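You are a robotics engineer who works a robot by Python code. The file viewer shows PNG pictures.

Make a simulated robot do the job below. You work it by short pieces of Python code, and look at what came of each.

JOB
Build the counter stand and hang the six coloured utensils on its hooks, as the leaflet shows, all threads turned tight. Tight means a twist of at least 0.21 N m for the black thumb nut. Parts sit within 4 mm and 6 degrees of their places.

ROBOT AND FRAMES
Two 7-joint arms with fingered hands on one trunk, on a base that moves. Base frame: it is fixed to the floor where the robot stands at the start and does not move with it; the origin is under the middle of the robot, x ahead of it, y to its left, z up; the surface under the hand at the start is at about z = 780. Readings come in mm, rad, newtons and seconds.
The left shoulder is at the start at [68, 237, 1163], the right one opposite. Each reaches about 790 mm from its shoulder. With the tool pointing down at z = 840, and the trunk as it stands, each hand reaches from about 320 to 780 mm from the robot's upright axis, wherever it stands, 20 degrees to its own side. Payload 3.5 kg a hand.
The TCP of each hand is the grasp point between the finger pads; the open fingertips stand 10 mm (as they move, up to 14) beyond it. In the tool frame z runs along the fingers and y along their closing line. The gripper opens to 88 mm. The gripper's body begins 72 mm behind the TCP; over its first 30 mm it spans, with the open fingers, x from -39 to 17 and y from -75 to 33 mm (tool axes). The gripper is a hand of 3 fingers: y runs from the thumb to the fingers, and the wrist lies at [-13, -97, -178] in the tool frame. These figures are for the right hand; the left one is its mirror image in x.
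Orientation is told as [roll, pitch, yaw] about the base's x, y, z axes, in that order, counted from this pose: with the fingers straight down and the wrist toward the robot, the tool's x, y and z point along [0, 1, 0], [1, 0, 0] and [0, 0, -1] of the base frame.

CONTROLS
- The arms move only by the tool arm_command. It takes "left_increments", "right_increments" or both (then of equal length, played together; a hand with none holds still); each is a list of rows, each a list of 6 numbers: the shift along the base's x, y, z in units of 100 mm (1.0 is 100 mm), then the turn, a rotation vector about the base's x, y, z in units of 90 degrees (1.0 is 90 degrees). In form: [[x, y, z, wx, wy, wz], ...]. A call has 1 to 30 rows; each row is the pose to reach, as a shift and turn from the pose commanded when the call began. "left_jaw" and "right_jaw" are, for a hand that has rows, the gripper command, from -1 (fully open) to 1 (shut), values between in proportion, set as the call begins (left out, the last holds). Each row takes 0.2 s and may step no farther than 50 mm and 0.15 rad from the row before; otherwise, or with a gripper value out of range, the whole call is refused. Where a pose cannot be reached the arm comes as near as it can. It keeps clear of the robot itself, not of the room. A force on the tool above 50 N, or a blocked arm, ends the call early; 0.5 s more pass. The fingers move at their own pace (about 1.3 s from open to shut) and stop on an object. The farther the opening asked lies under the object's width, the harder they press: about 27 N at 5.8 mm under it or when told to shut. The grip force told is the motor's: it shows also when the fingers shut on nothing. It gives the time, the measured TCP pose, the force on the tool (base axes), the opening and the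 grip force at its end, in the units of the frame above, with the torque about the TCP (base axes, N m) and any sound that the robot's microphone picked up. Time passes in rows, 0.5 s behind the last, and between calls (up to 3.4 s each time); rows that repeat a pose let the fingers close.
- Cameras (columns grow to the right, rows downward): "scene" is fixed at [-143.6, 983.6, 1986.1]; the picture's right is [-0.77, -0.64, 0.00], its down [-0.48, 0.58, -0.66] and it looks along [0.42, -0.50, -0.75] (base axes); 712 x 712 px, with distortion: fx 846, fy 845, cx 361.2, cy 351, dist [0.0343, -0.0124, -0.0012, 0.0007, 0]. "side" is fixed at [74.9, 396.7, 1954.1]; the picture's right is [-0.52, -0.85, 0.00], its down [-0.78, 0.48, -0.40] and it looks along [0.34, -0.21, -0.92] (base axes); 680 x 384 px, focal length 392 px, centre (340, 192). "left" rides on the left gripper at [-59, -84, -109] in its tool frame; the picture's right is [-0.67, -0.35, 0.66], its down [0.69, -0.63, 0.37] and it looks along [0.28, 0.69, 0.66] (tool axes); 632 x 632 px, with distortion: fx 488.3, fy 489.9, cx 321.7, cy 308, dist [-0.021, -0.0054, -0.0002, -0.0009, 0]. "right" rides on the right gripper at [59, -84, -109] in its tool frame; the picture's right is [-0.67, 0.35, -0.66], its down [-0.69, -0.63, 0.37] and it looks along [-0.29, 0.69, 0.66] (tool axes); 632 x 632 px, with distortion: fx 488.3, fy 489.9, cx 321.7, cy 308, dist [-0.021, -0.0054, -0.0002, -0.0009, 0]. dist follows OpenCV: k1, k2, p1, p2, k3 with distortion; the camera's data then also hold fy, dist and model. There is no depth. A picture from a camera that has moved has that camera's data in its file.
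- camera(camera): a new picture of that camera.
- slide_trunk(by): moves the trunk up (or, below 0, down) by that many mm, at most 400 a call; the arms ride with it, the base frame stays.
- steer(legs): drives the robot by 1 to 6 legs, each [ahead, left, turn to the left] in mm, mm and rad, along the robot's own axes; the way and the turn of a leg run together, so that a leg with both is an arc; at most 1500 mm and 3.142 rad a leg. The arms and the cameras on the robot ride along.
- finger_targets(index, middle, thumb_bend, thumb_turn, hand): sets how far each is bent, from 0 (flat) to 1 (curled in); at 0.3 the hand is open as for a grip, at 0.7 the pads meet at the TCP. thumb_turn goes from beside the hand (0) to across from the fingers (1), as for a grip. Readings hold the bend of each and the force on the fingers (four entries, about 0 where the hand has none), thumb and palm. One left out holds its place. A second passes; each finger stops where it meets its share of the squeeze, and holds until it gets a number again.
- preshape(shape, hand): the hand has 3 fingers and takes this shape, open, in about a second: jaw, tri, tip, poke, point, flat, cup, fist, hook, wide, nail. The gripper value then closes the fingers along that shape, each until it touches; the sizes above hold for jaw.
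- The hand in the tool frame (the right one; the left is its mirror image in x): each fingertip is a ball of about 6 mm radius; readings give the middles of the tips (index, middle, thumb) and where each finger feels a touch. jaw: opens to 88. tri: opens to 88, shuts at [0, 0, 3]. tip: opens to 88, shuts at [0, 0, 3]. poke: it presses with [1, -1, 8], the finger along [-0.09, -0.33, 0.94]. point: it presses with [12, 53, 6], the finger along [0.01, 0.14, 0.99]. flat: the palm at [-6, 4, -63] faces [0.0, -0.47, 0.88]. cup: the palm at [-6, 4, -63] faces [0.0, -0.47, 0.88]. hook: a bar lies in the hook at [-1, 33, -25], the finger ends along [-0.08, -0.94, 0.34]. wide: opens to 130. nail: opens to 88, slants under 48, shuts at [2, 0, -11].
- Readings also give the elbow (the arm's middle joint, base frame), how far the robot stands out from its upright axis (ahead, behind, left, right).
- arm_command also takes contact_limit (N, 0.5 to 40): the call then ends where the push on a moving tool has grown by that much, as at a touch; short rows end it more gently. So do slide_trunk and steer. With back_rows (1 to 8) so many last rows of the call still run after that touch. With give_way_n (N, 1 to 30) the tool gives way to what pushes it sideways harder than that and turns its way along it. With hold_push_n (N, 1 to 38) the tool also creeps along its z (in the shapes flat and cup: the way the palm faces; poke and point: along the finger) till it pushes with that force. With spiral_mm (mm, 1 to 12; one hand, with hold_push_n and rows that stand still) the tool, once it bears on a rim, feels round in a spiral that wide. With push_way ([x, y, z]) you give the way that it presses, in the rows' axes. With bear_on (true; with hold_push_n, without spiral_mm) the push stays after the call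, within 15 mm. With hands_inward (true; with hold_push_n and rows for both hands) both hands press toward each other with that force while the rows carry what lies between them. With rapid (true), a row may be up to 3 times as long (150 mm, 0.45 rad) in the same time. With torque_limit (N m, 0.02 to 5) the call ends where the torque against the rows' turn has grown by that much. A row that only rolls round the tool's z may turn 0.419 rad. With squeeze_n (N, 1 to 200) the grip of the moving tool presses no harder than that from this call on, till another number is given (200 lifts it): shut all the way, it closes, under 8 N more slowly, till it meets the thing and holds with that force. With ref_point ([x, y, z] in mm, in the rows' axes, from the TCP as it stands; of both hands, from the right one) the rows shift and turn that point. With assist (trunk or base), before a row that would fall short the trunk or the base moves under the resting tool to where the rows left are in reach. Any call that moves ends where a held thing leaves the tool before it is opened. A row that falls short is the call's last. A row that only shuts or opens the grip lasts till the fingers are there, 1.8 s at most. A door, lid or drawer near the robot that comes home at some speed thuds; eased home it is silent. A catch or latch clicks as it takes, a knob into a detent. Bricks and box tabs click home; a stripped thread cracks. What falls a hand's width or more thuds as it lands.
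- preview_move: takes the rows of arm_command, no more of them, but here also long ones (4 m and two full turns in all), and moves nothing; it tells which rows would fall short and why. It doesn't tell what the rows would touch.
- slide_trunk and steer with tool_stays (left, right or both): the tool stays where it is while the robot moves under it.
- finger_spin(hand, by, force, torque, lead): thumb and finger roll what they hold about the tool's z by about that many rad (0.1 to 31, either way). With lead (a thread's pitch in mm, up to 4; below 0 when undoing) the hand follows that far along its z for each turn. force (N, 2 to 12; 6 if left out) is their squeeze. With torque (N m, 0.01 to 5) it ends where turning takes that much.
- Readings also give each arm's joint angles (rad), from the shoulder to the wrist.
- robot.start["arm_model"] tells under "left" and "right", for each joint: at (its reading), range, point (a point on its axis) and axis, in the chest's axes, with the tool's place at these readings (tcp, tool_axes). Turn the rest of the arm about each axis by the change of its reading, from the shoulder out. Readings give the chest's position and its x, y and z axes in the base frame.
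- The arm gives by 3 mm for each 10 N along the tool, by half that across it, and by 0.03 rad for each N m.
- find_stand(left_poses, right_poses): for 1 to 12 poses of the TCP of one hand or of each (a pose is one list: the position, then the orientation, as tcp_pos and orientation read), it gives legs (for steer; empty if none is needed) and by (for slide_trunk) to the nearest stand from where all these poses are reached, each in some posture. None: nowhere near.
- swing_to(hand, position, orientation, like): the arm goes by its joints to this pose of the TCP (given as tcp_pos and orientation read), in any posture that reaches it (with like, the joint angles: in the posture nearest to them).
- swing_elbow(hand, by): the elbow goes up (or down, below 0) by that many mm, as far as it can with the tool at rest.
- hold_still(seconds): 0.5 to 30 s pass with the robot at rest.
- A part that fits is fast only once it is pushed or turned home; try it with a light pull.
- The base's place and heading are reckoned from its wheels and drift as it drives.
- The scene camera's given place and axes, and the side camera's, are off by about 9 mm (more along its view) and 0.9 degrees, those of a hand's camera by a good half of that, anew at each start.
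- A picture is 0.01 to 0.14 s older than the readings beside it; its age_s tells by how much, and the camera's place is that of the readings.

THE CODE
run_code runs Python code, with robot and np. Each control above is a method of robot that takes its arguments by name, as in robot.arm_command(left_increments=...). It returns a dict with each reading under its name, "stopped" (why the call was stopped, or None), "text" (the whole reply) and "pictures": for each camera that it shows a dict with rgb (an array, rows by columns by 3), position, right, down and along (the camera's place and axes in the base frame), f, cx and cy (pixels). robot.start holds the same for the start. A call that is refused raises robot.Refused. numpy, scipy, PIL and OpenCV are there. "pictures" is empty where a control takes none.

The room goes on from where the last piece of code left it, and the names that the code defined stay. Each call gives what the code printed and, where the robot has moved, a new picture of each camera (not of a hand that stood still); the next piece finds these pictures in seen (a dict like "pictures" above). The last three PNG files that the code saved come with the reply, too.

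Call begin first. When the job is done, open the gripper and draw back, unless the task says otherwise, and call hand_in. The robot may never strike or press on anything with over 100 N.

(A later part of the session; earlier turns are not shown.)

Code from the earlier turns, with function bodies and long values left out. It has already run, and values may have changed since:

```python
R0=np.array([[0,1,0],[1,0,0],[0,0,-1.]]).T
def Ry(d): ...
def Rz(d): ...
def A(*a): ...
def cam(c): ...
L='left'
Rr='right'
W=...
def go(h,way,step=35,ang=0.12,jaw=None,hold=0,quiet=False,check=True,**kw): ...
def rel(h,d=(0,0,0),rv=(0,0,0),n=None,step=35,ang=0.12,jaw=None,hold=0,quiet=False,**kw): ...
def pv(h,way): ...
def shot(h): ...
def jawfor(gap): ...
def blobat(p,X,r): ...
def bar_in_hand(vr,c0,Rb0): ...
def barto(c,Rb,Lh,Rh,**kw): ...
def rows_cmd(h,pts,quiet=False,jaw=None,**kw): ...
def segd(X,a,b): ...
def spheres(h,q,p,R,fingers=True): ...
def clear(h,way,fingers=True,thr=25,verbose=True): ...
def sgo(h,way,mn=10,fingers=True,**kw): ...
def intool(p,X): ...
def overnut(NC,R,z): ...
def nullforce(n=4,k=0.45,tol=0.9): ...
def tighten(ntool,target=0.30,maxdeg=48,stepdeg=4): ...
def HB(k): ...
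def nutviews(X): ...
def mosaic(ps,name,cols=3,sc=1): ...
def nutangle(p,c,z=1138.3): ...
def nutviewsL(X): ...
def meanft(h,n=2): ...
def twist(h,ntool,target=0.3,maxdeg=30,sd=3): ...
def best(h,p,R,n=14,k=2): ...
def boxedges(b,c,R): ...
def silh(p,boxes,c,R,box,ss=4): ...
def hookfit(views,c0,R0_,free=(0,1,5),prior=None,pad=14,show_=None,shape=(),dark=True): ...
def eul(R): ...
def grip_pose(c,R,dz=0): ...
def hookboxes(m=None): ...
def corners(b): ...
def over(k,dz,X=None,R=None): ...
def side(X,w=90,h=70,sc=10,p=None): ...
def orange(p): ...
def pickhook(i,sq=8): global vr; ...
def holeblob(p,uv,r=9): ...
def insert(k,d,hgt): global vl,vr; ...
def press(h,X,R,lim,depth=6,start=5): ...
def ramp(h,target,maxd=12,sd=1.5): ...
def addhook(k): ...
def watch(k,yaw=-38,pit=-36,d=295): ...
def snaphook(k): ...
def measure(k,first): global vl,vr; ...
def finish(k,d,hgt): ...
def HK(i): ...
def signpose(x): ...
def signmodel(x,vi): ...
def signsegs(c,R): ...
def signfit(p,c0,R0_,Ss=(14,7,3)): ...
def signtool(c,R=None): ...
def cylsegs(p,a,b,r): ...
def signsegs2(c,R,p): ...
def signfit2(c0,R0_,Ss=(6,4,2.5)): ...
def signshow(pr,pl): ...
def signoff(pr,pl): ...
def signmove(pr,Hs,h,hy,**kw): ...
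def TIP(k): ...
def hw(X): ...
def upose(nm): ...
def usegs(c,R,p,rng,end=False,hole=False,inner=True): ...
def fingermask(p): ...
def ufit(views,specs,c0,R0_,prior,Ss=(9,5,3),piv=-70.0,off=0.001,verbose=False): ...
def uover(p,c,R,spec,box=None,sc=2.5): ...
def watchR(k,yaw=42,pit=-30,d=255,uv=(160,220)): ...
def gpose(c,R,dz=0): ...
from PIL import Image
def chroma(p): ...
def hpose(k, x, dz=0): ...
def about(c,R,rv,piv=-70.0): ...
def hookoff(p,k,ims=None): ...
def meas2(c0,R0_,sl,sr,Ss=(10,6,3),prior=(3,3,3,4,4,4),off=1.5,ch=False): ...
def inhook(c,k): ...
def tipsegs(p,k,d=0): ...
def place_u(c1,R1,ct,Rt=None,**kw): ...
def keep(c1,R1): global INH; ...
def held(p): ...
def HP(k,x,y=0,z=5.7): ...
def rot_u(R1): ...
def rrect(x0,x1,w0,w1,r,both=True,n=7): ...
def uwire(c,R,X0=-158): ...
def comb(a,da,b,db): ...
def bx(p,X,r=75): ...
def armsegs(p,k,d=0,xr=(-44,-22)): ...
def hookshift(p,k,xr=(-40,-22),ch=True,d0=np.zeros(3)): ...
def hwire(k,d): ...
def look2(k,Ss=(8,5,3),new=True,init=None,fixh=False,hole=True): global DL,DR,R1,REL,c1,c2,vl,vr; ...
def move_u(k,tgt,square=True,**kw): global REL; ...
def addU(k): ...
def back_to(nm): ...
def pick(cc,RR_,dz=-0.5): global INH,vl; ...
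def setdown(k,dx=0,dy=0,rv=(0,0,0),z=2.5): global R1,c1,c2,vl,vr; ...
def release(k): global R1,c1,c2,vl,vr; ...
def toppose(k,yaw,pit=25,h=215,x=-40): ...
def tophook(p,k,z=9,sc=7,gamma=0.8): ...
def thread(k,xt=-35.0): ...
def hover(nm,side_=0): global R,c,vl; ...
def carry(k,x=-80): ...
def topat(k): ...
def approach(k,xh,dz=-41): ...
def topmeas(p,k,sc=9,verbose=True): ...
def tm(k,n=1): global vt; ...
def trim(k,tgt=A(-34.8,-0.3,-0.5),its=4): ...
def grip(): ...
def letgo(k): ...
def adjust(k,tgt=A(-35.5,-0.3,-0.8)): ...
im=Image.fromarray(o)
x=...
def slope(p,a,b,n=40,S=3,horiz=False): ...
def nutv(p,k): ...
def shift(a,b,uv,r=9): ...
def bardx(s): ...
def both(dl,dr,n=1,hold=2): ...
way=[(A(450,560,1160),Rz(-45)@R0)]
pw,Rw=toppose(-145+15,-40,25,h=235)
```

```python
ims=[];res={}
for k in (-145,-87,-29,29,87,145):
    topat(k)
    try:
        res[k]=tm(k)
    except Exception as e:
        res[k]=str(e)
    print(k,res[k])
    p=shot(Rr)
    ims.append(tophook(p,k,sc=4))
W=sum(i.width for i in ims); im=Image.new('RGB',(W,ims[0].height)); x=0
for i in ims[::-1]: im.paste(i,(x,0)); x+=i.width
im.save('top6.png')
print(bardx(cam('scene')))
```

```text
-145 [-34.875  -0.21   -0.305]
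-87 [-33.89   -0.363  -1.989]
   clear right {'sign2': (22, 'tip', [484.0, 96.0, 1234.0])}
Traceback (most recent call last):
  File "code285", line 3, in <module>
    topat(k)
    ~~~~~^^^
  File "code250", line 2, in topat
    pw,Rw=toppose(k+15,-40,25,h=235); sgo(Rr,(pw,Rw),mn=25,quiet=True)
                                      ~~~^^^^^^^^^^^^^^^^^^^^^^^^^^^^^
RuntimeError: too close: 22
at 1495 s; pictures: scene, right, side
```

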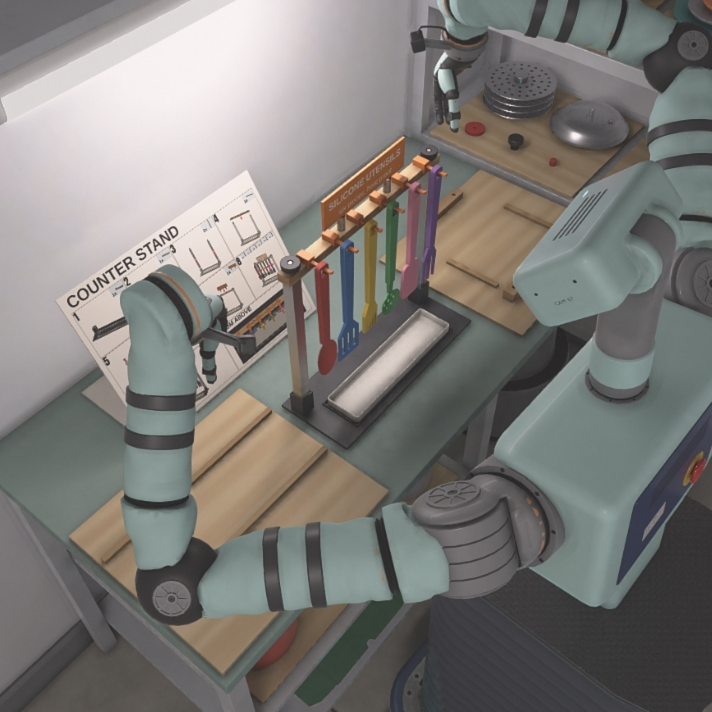

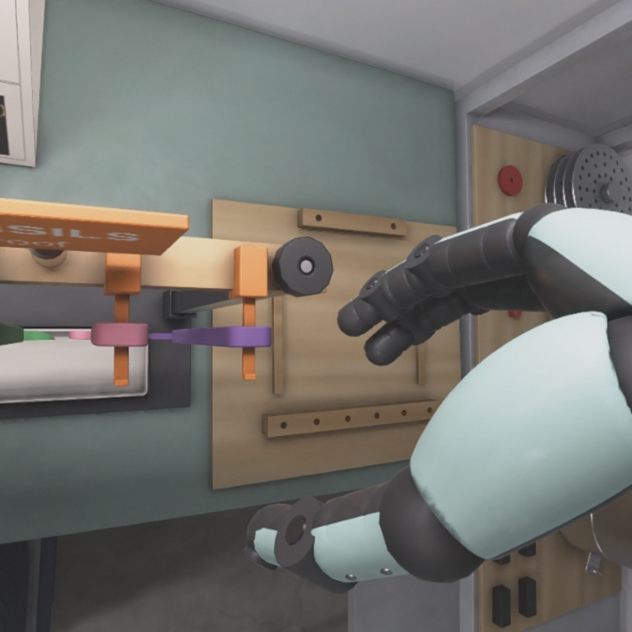

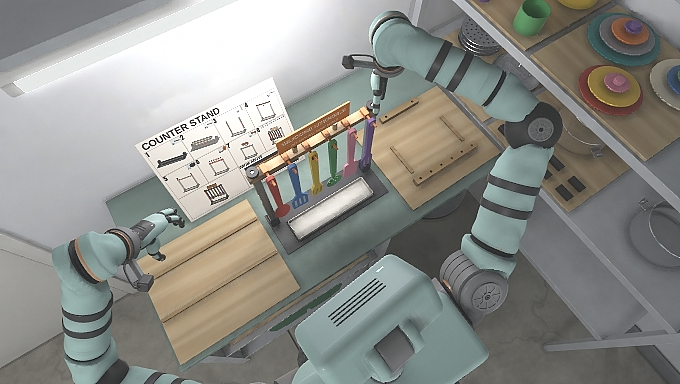

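```python
rel(Rr,(0,0,0),n=1,jaw=jawfor(20),hold=5)
for k in (-29,29,87,145):
    topat(k)
    try:
        res[k]=tm(k)
    except Exception as e:
        res[k]=str(e)
    print(k,res[k])
    p=shot(Rr)
    ims.append(tophook(p,k,sc=4))
W=sum(i.width for i in ims); im=Image.new('RGB',(W,ims[0].height)); x=0
for i in ims[::-1]: im.paste(i,(x,0)); x+=i.width
im.save('top6.png')
print(bardx(cam('scene')))
```

```text
R t 1497.2 p [ 484.9   38.5 1234.6] est [ 485.4   38.3 1234.4] o [  0.1  25.3 -40.2] F [-0.4  0.3 -0.1] T [ 0.01  0.03 -0.02] gap 18.7 gf 0.0 el [ 215.  -93. 1381.] 
-29 [-33.171   0.156   0.743]
29 [-34.635  -0.149   0.602]
87 [-35.059   0.522  -2.061]
145 [-35.292   0.894  -0.114]
(array([3.902, 3.941]), array([ 0.211,  0.31 , -0.05 , -0.113]))
at 1501 s; pictures: scene, right, side, top6.png
```

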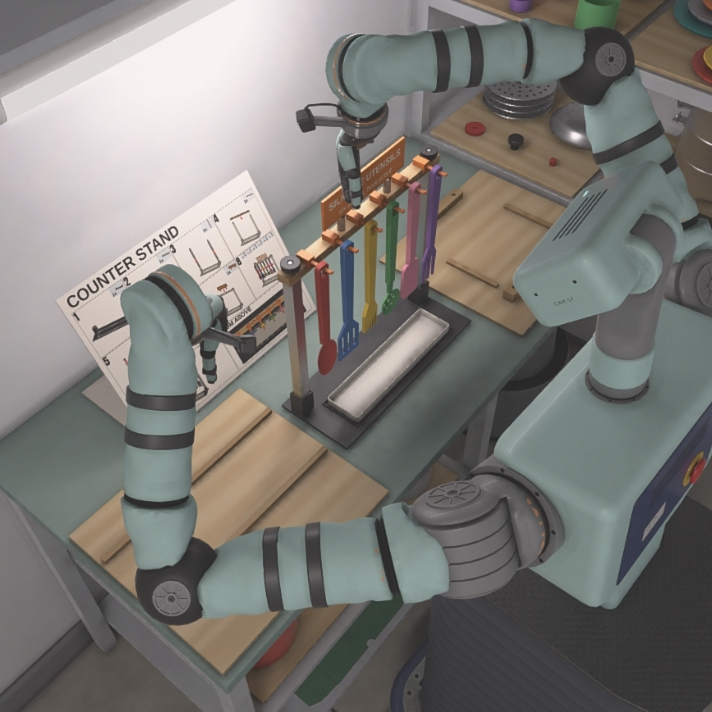

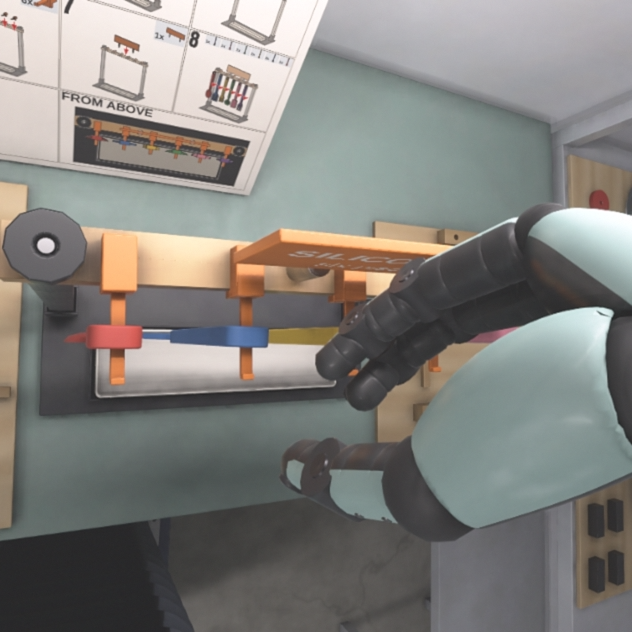

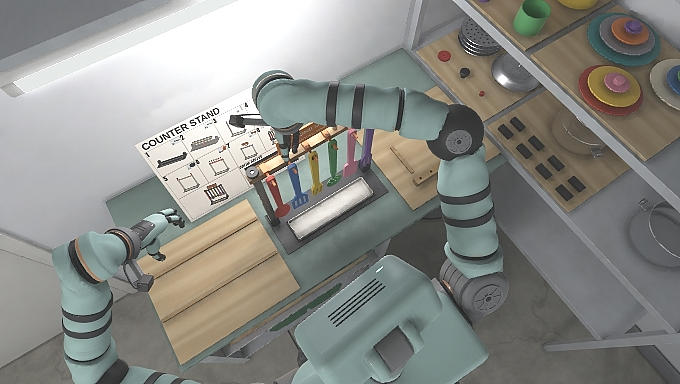

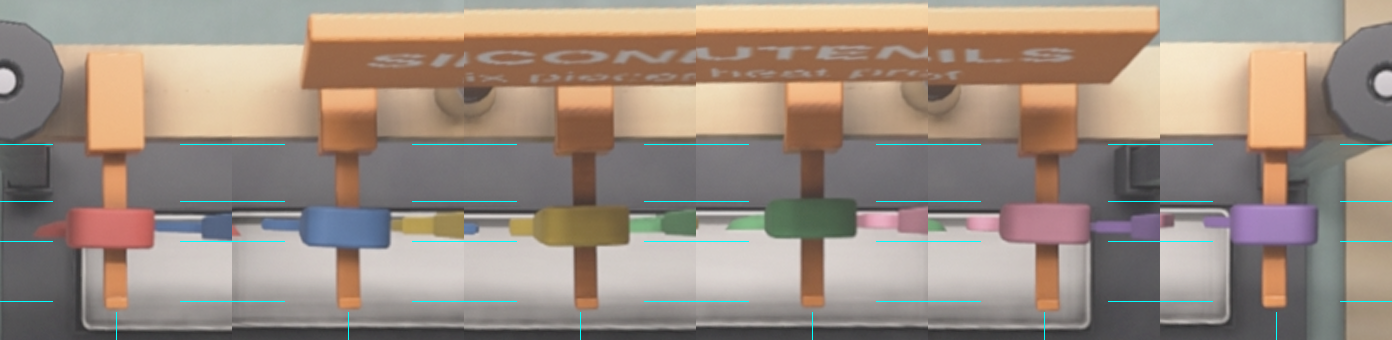

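```python
way=[(A(420,180,1260),Rz(-25)@Ry(15)@R0),(A(370,20,1250),R0)]
print(clear(Rr,way)); print(pv(Rr,way))
```

```text
45
every row is in reach
right fingertips at the last pose, as now bent (base frame): [[387.0, 24.0, 1245.0], [387.0, 10.0, 1246.0], [354.0, 19.0, 1246.0]]
at 1501 s; pictures: scene, side
```

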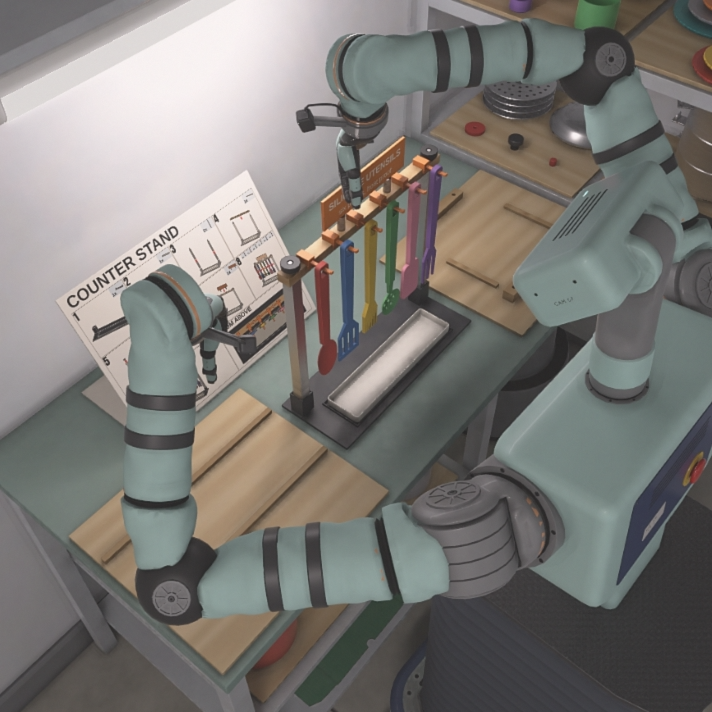

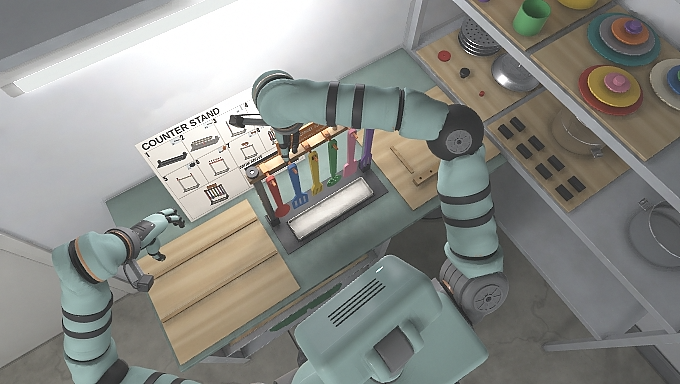

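```python
sgo(Rr,way,mn=25)
rel(Rr,(0,0,0),n=1,jaw=-1,hold=6)
rel(L,(0,0,0),n=1,jaw=-1,hold=6)
robot.hold_still(seconds=20)
s=cam('scene'); print(bardx(s))
Image.fromarray(s['rgb'][120:460,250:500]).resize((875,1190),Image.LANCZOS).save('final_scene.png')
```

```text
R t 1503.7 p [ 368.4   19.7 1249.1] est [ 369.6   19.9 1249.8] o [-0.1 -0.5  0.2] F [0.6 0.2 0.8] T [ 0.02 -0.02  0.  ] gap 18.7 gf 0.0 el [  93. -184. 1306.] 
 R t 1510.0 p [ 368.3   20.1 1249.2] est [ 369.3   20.  1249.6] o [ 0.  -0.2  0. ] F [0.  0.4 0. ] T [ 0.    0.03 -0.01] gap 81.1 gf 0.1 el [  92. -184. 1308.] 
 L t 1512.0 p [ 449.8  559.2 1187.1] est [ 450.1  559.6 1185.6] o [ -0.2  -0.1 -50.2] F [-0.4  0.5 -0.4] T [ 0.01 -0.01 -0.03] gap 82.0 gf 0.0 el [ 272.  779. 1147.] 
(array([3.901, 3.953]), array([ 0.226,  0.325, -0.049, -0.107]))
at 1532 s; pictures: scene, right, left, side, final_scene.png
```

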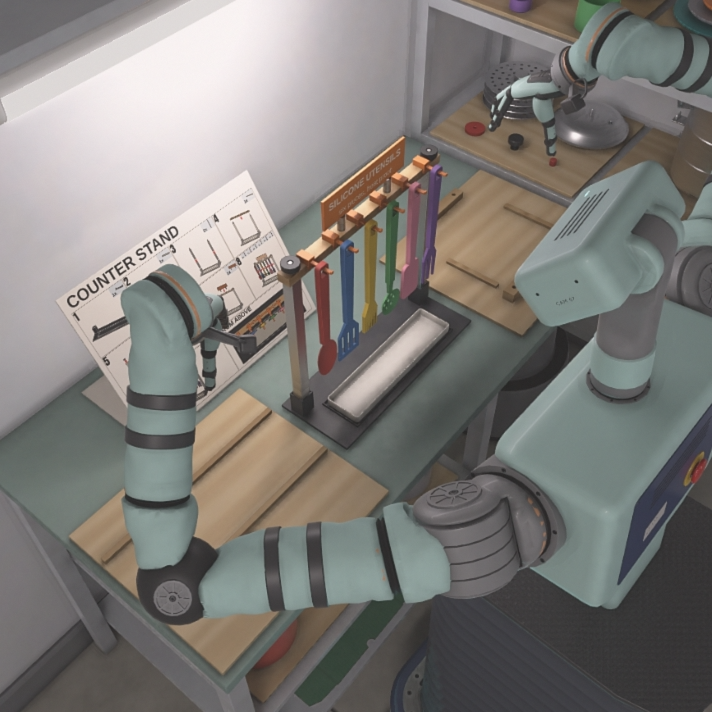

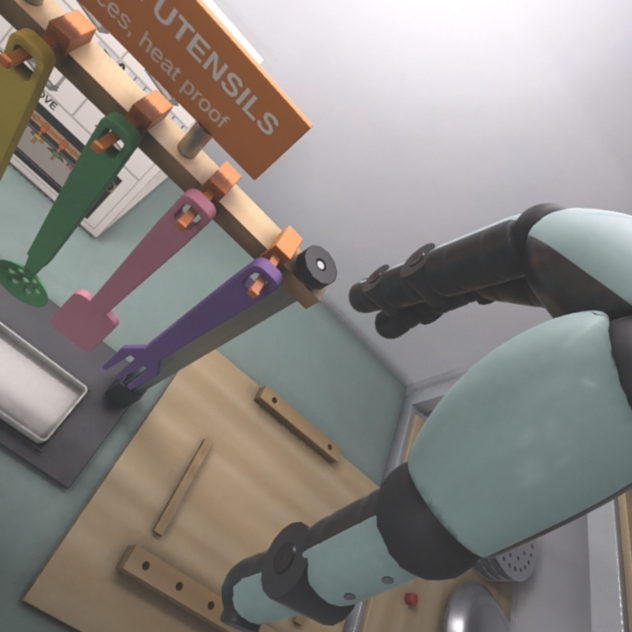

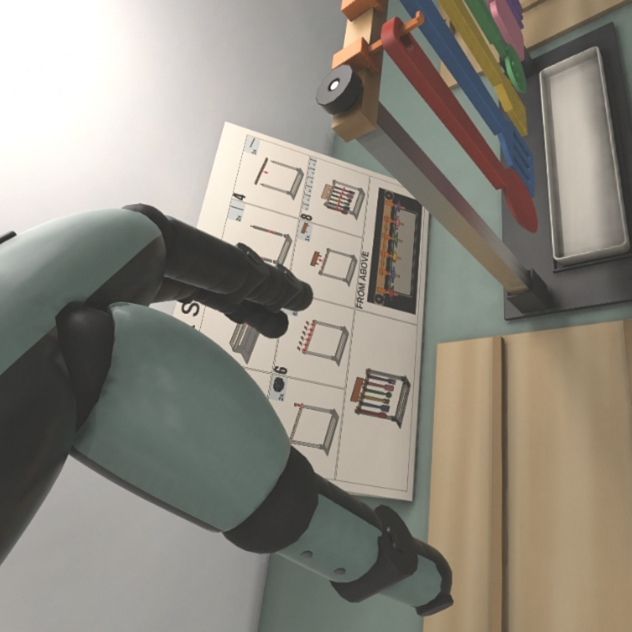

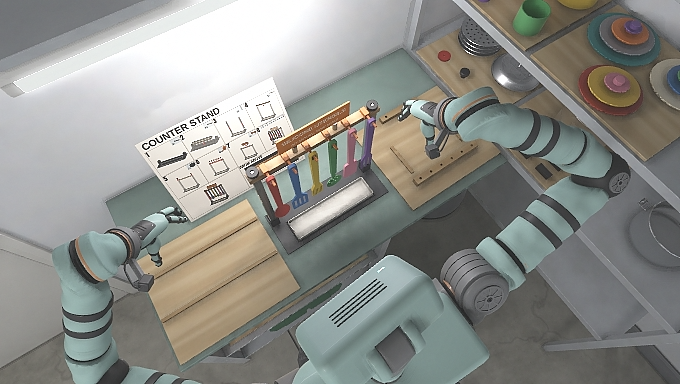

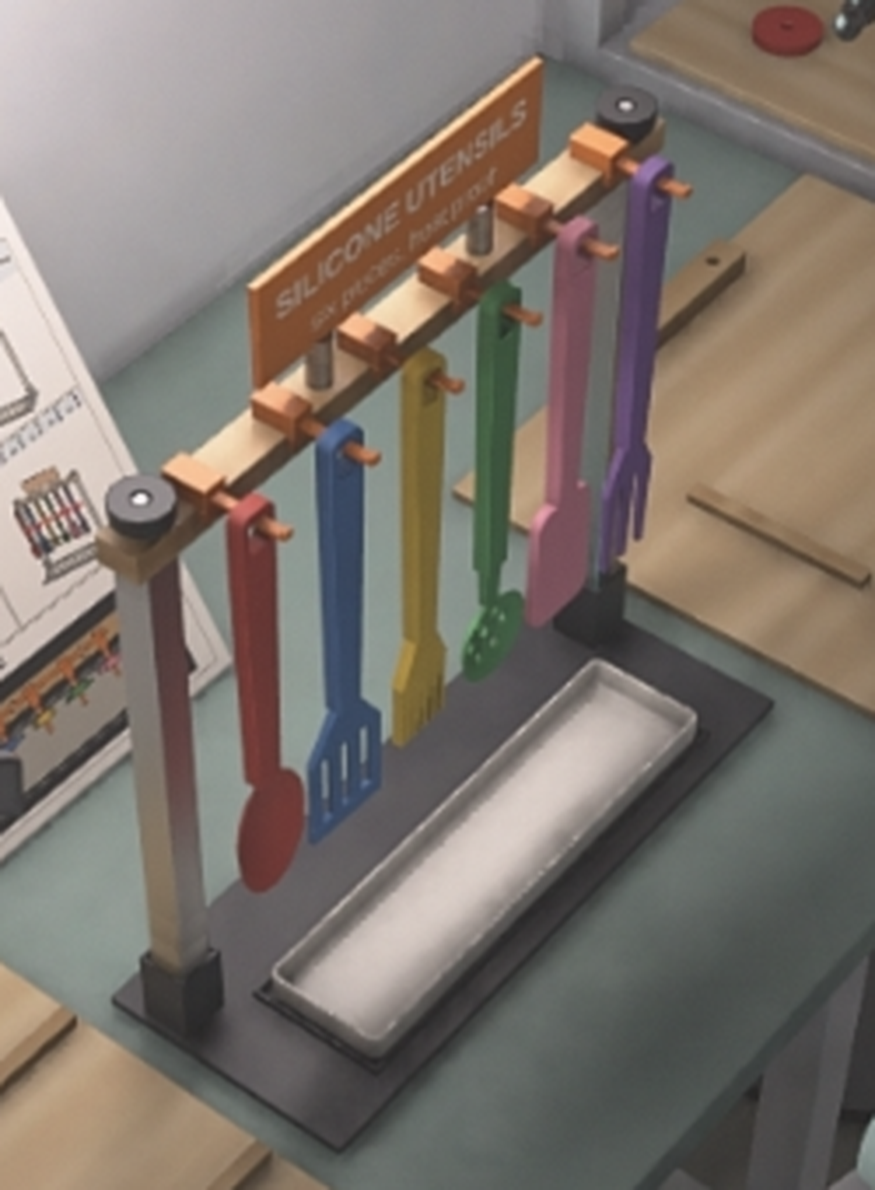

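Request:
hand_in()

```text
Handed in.
```

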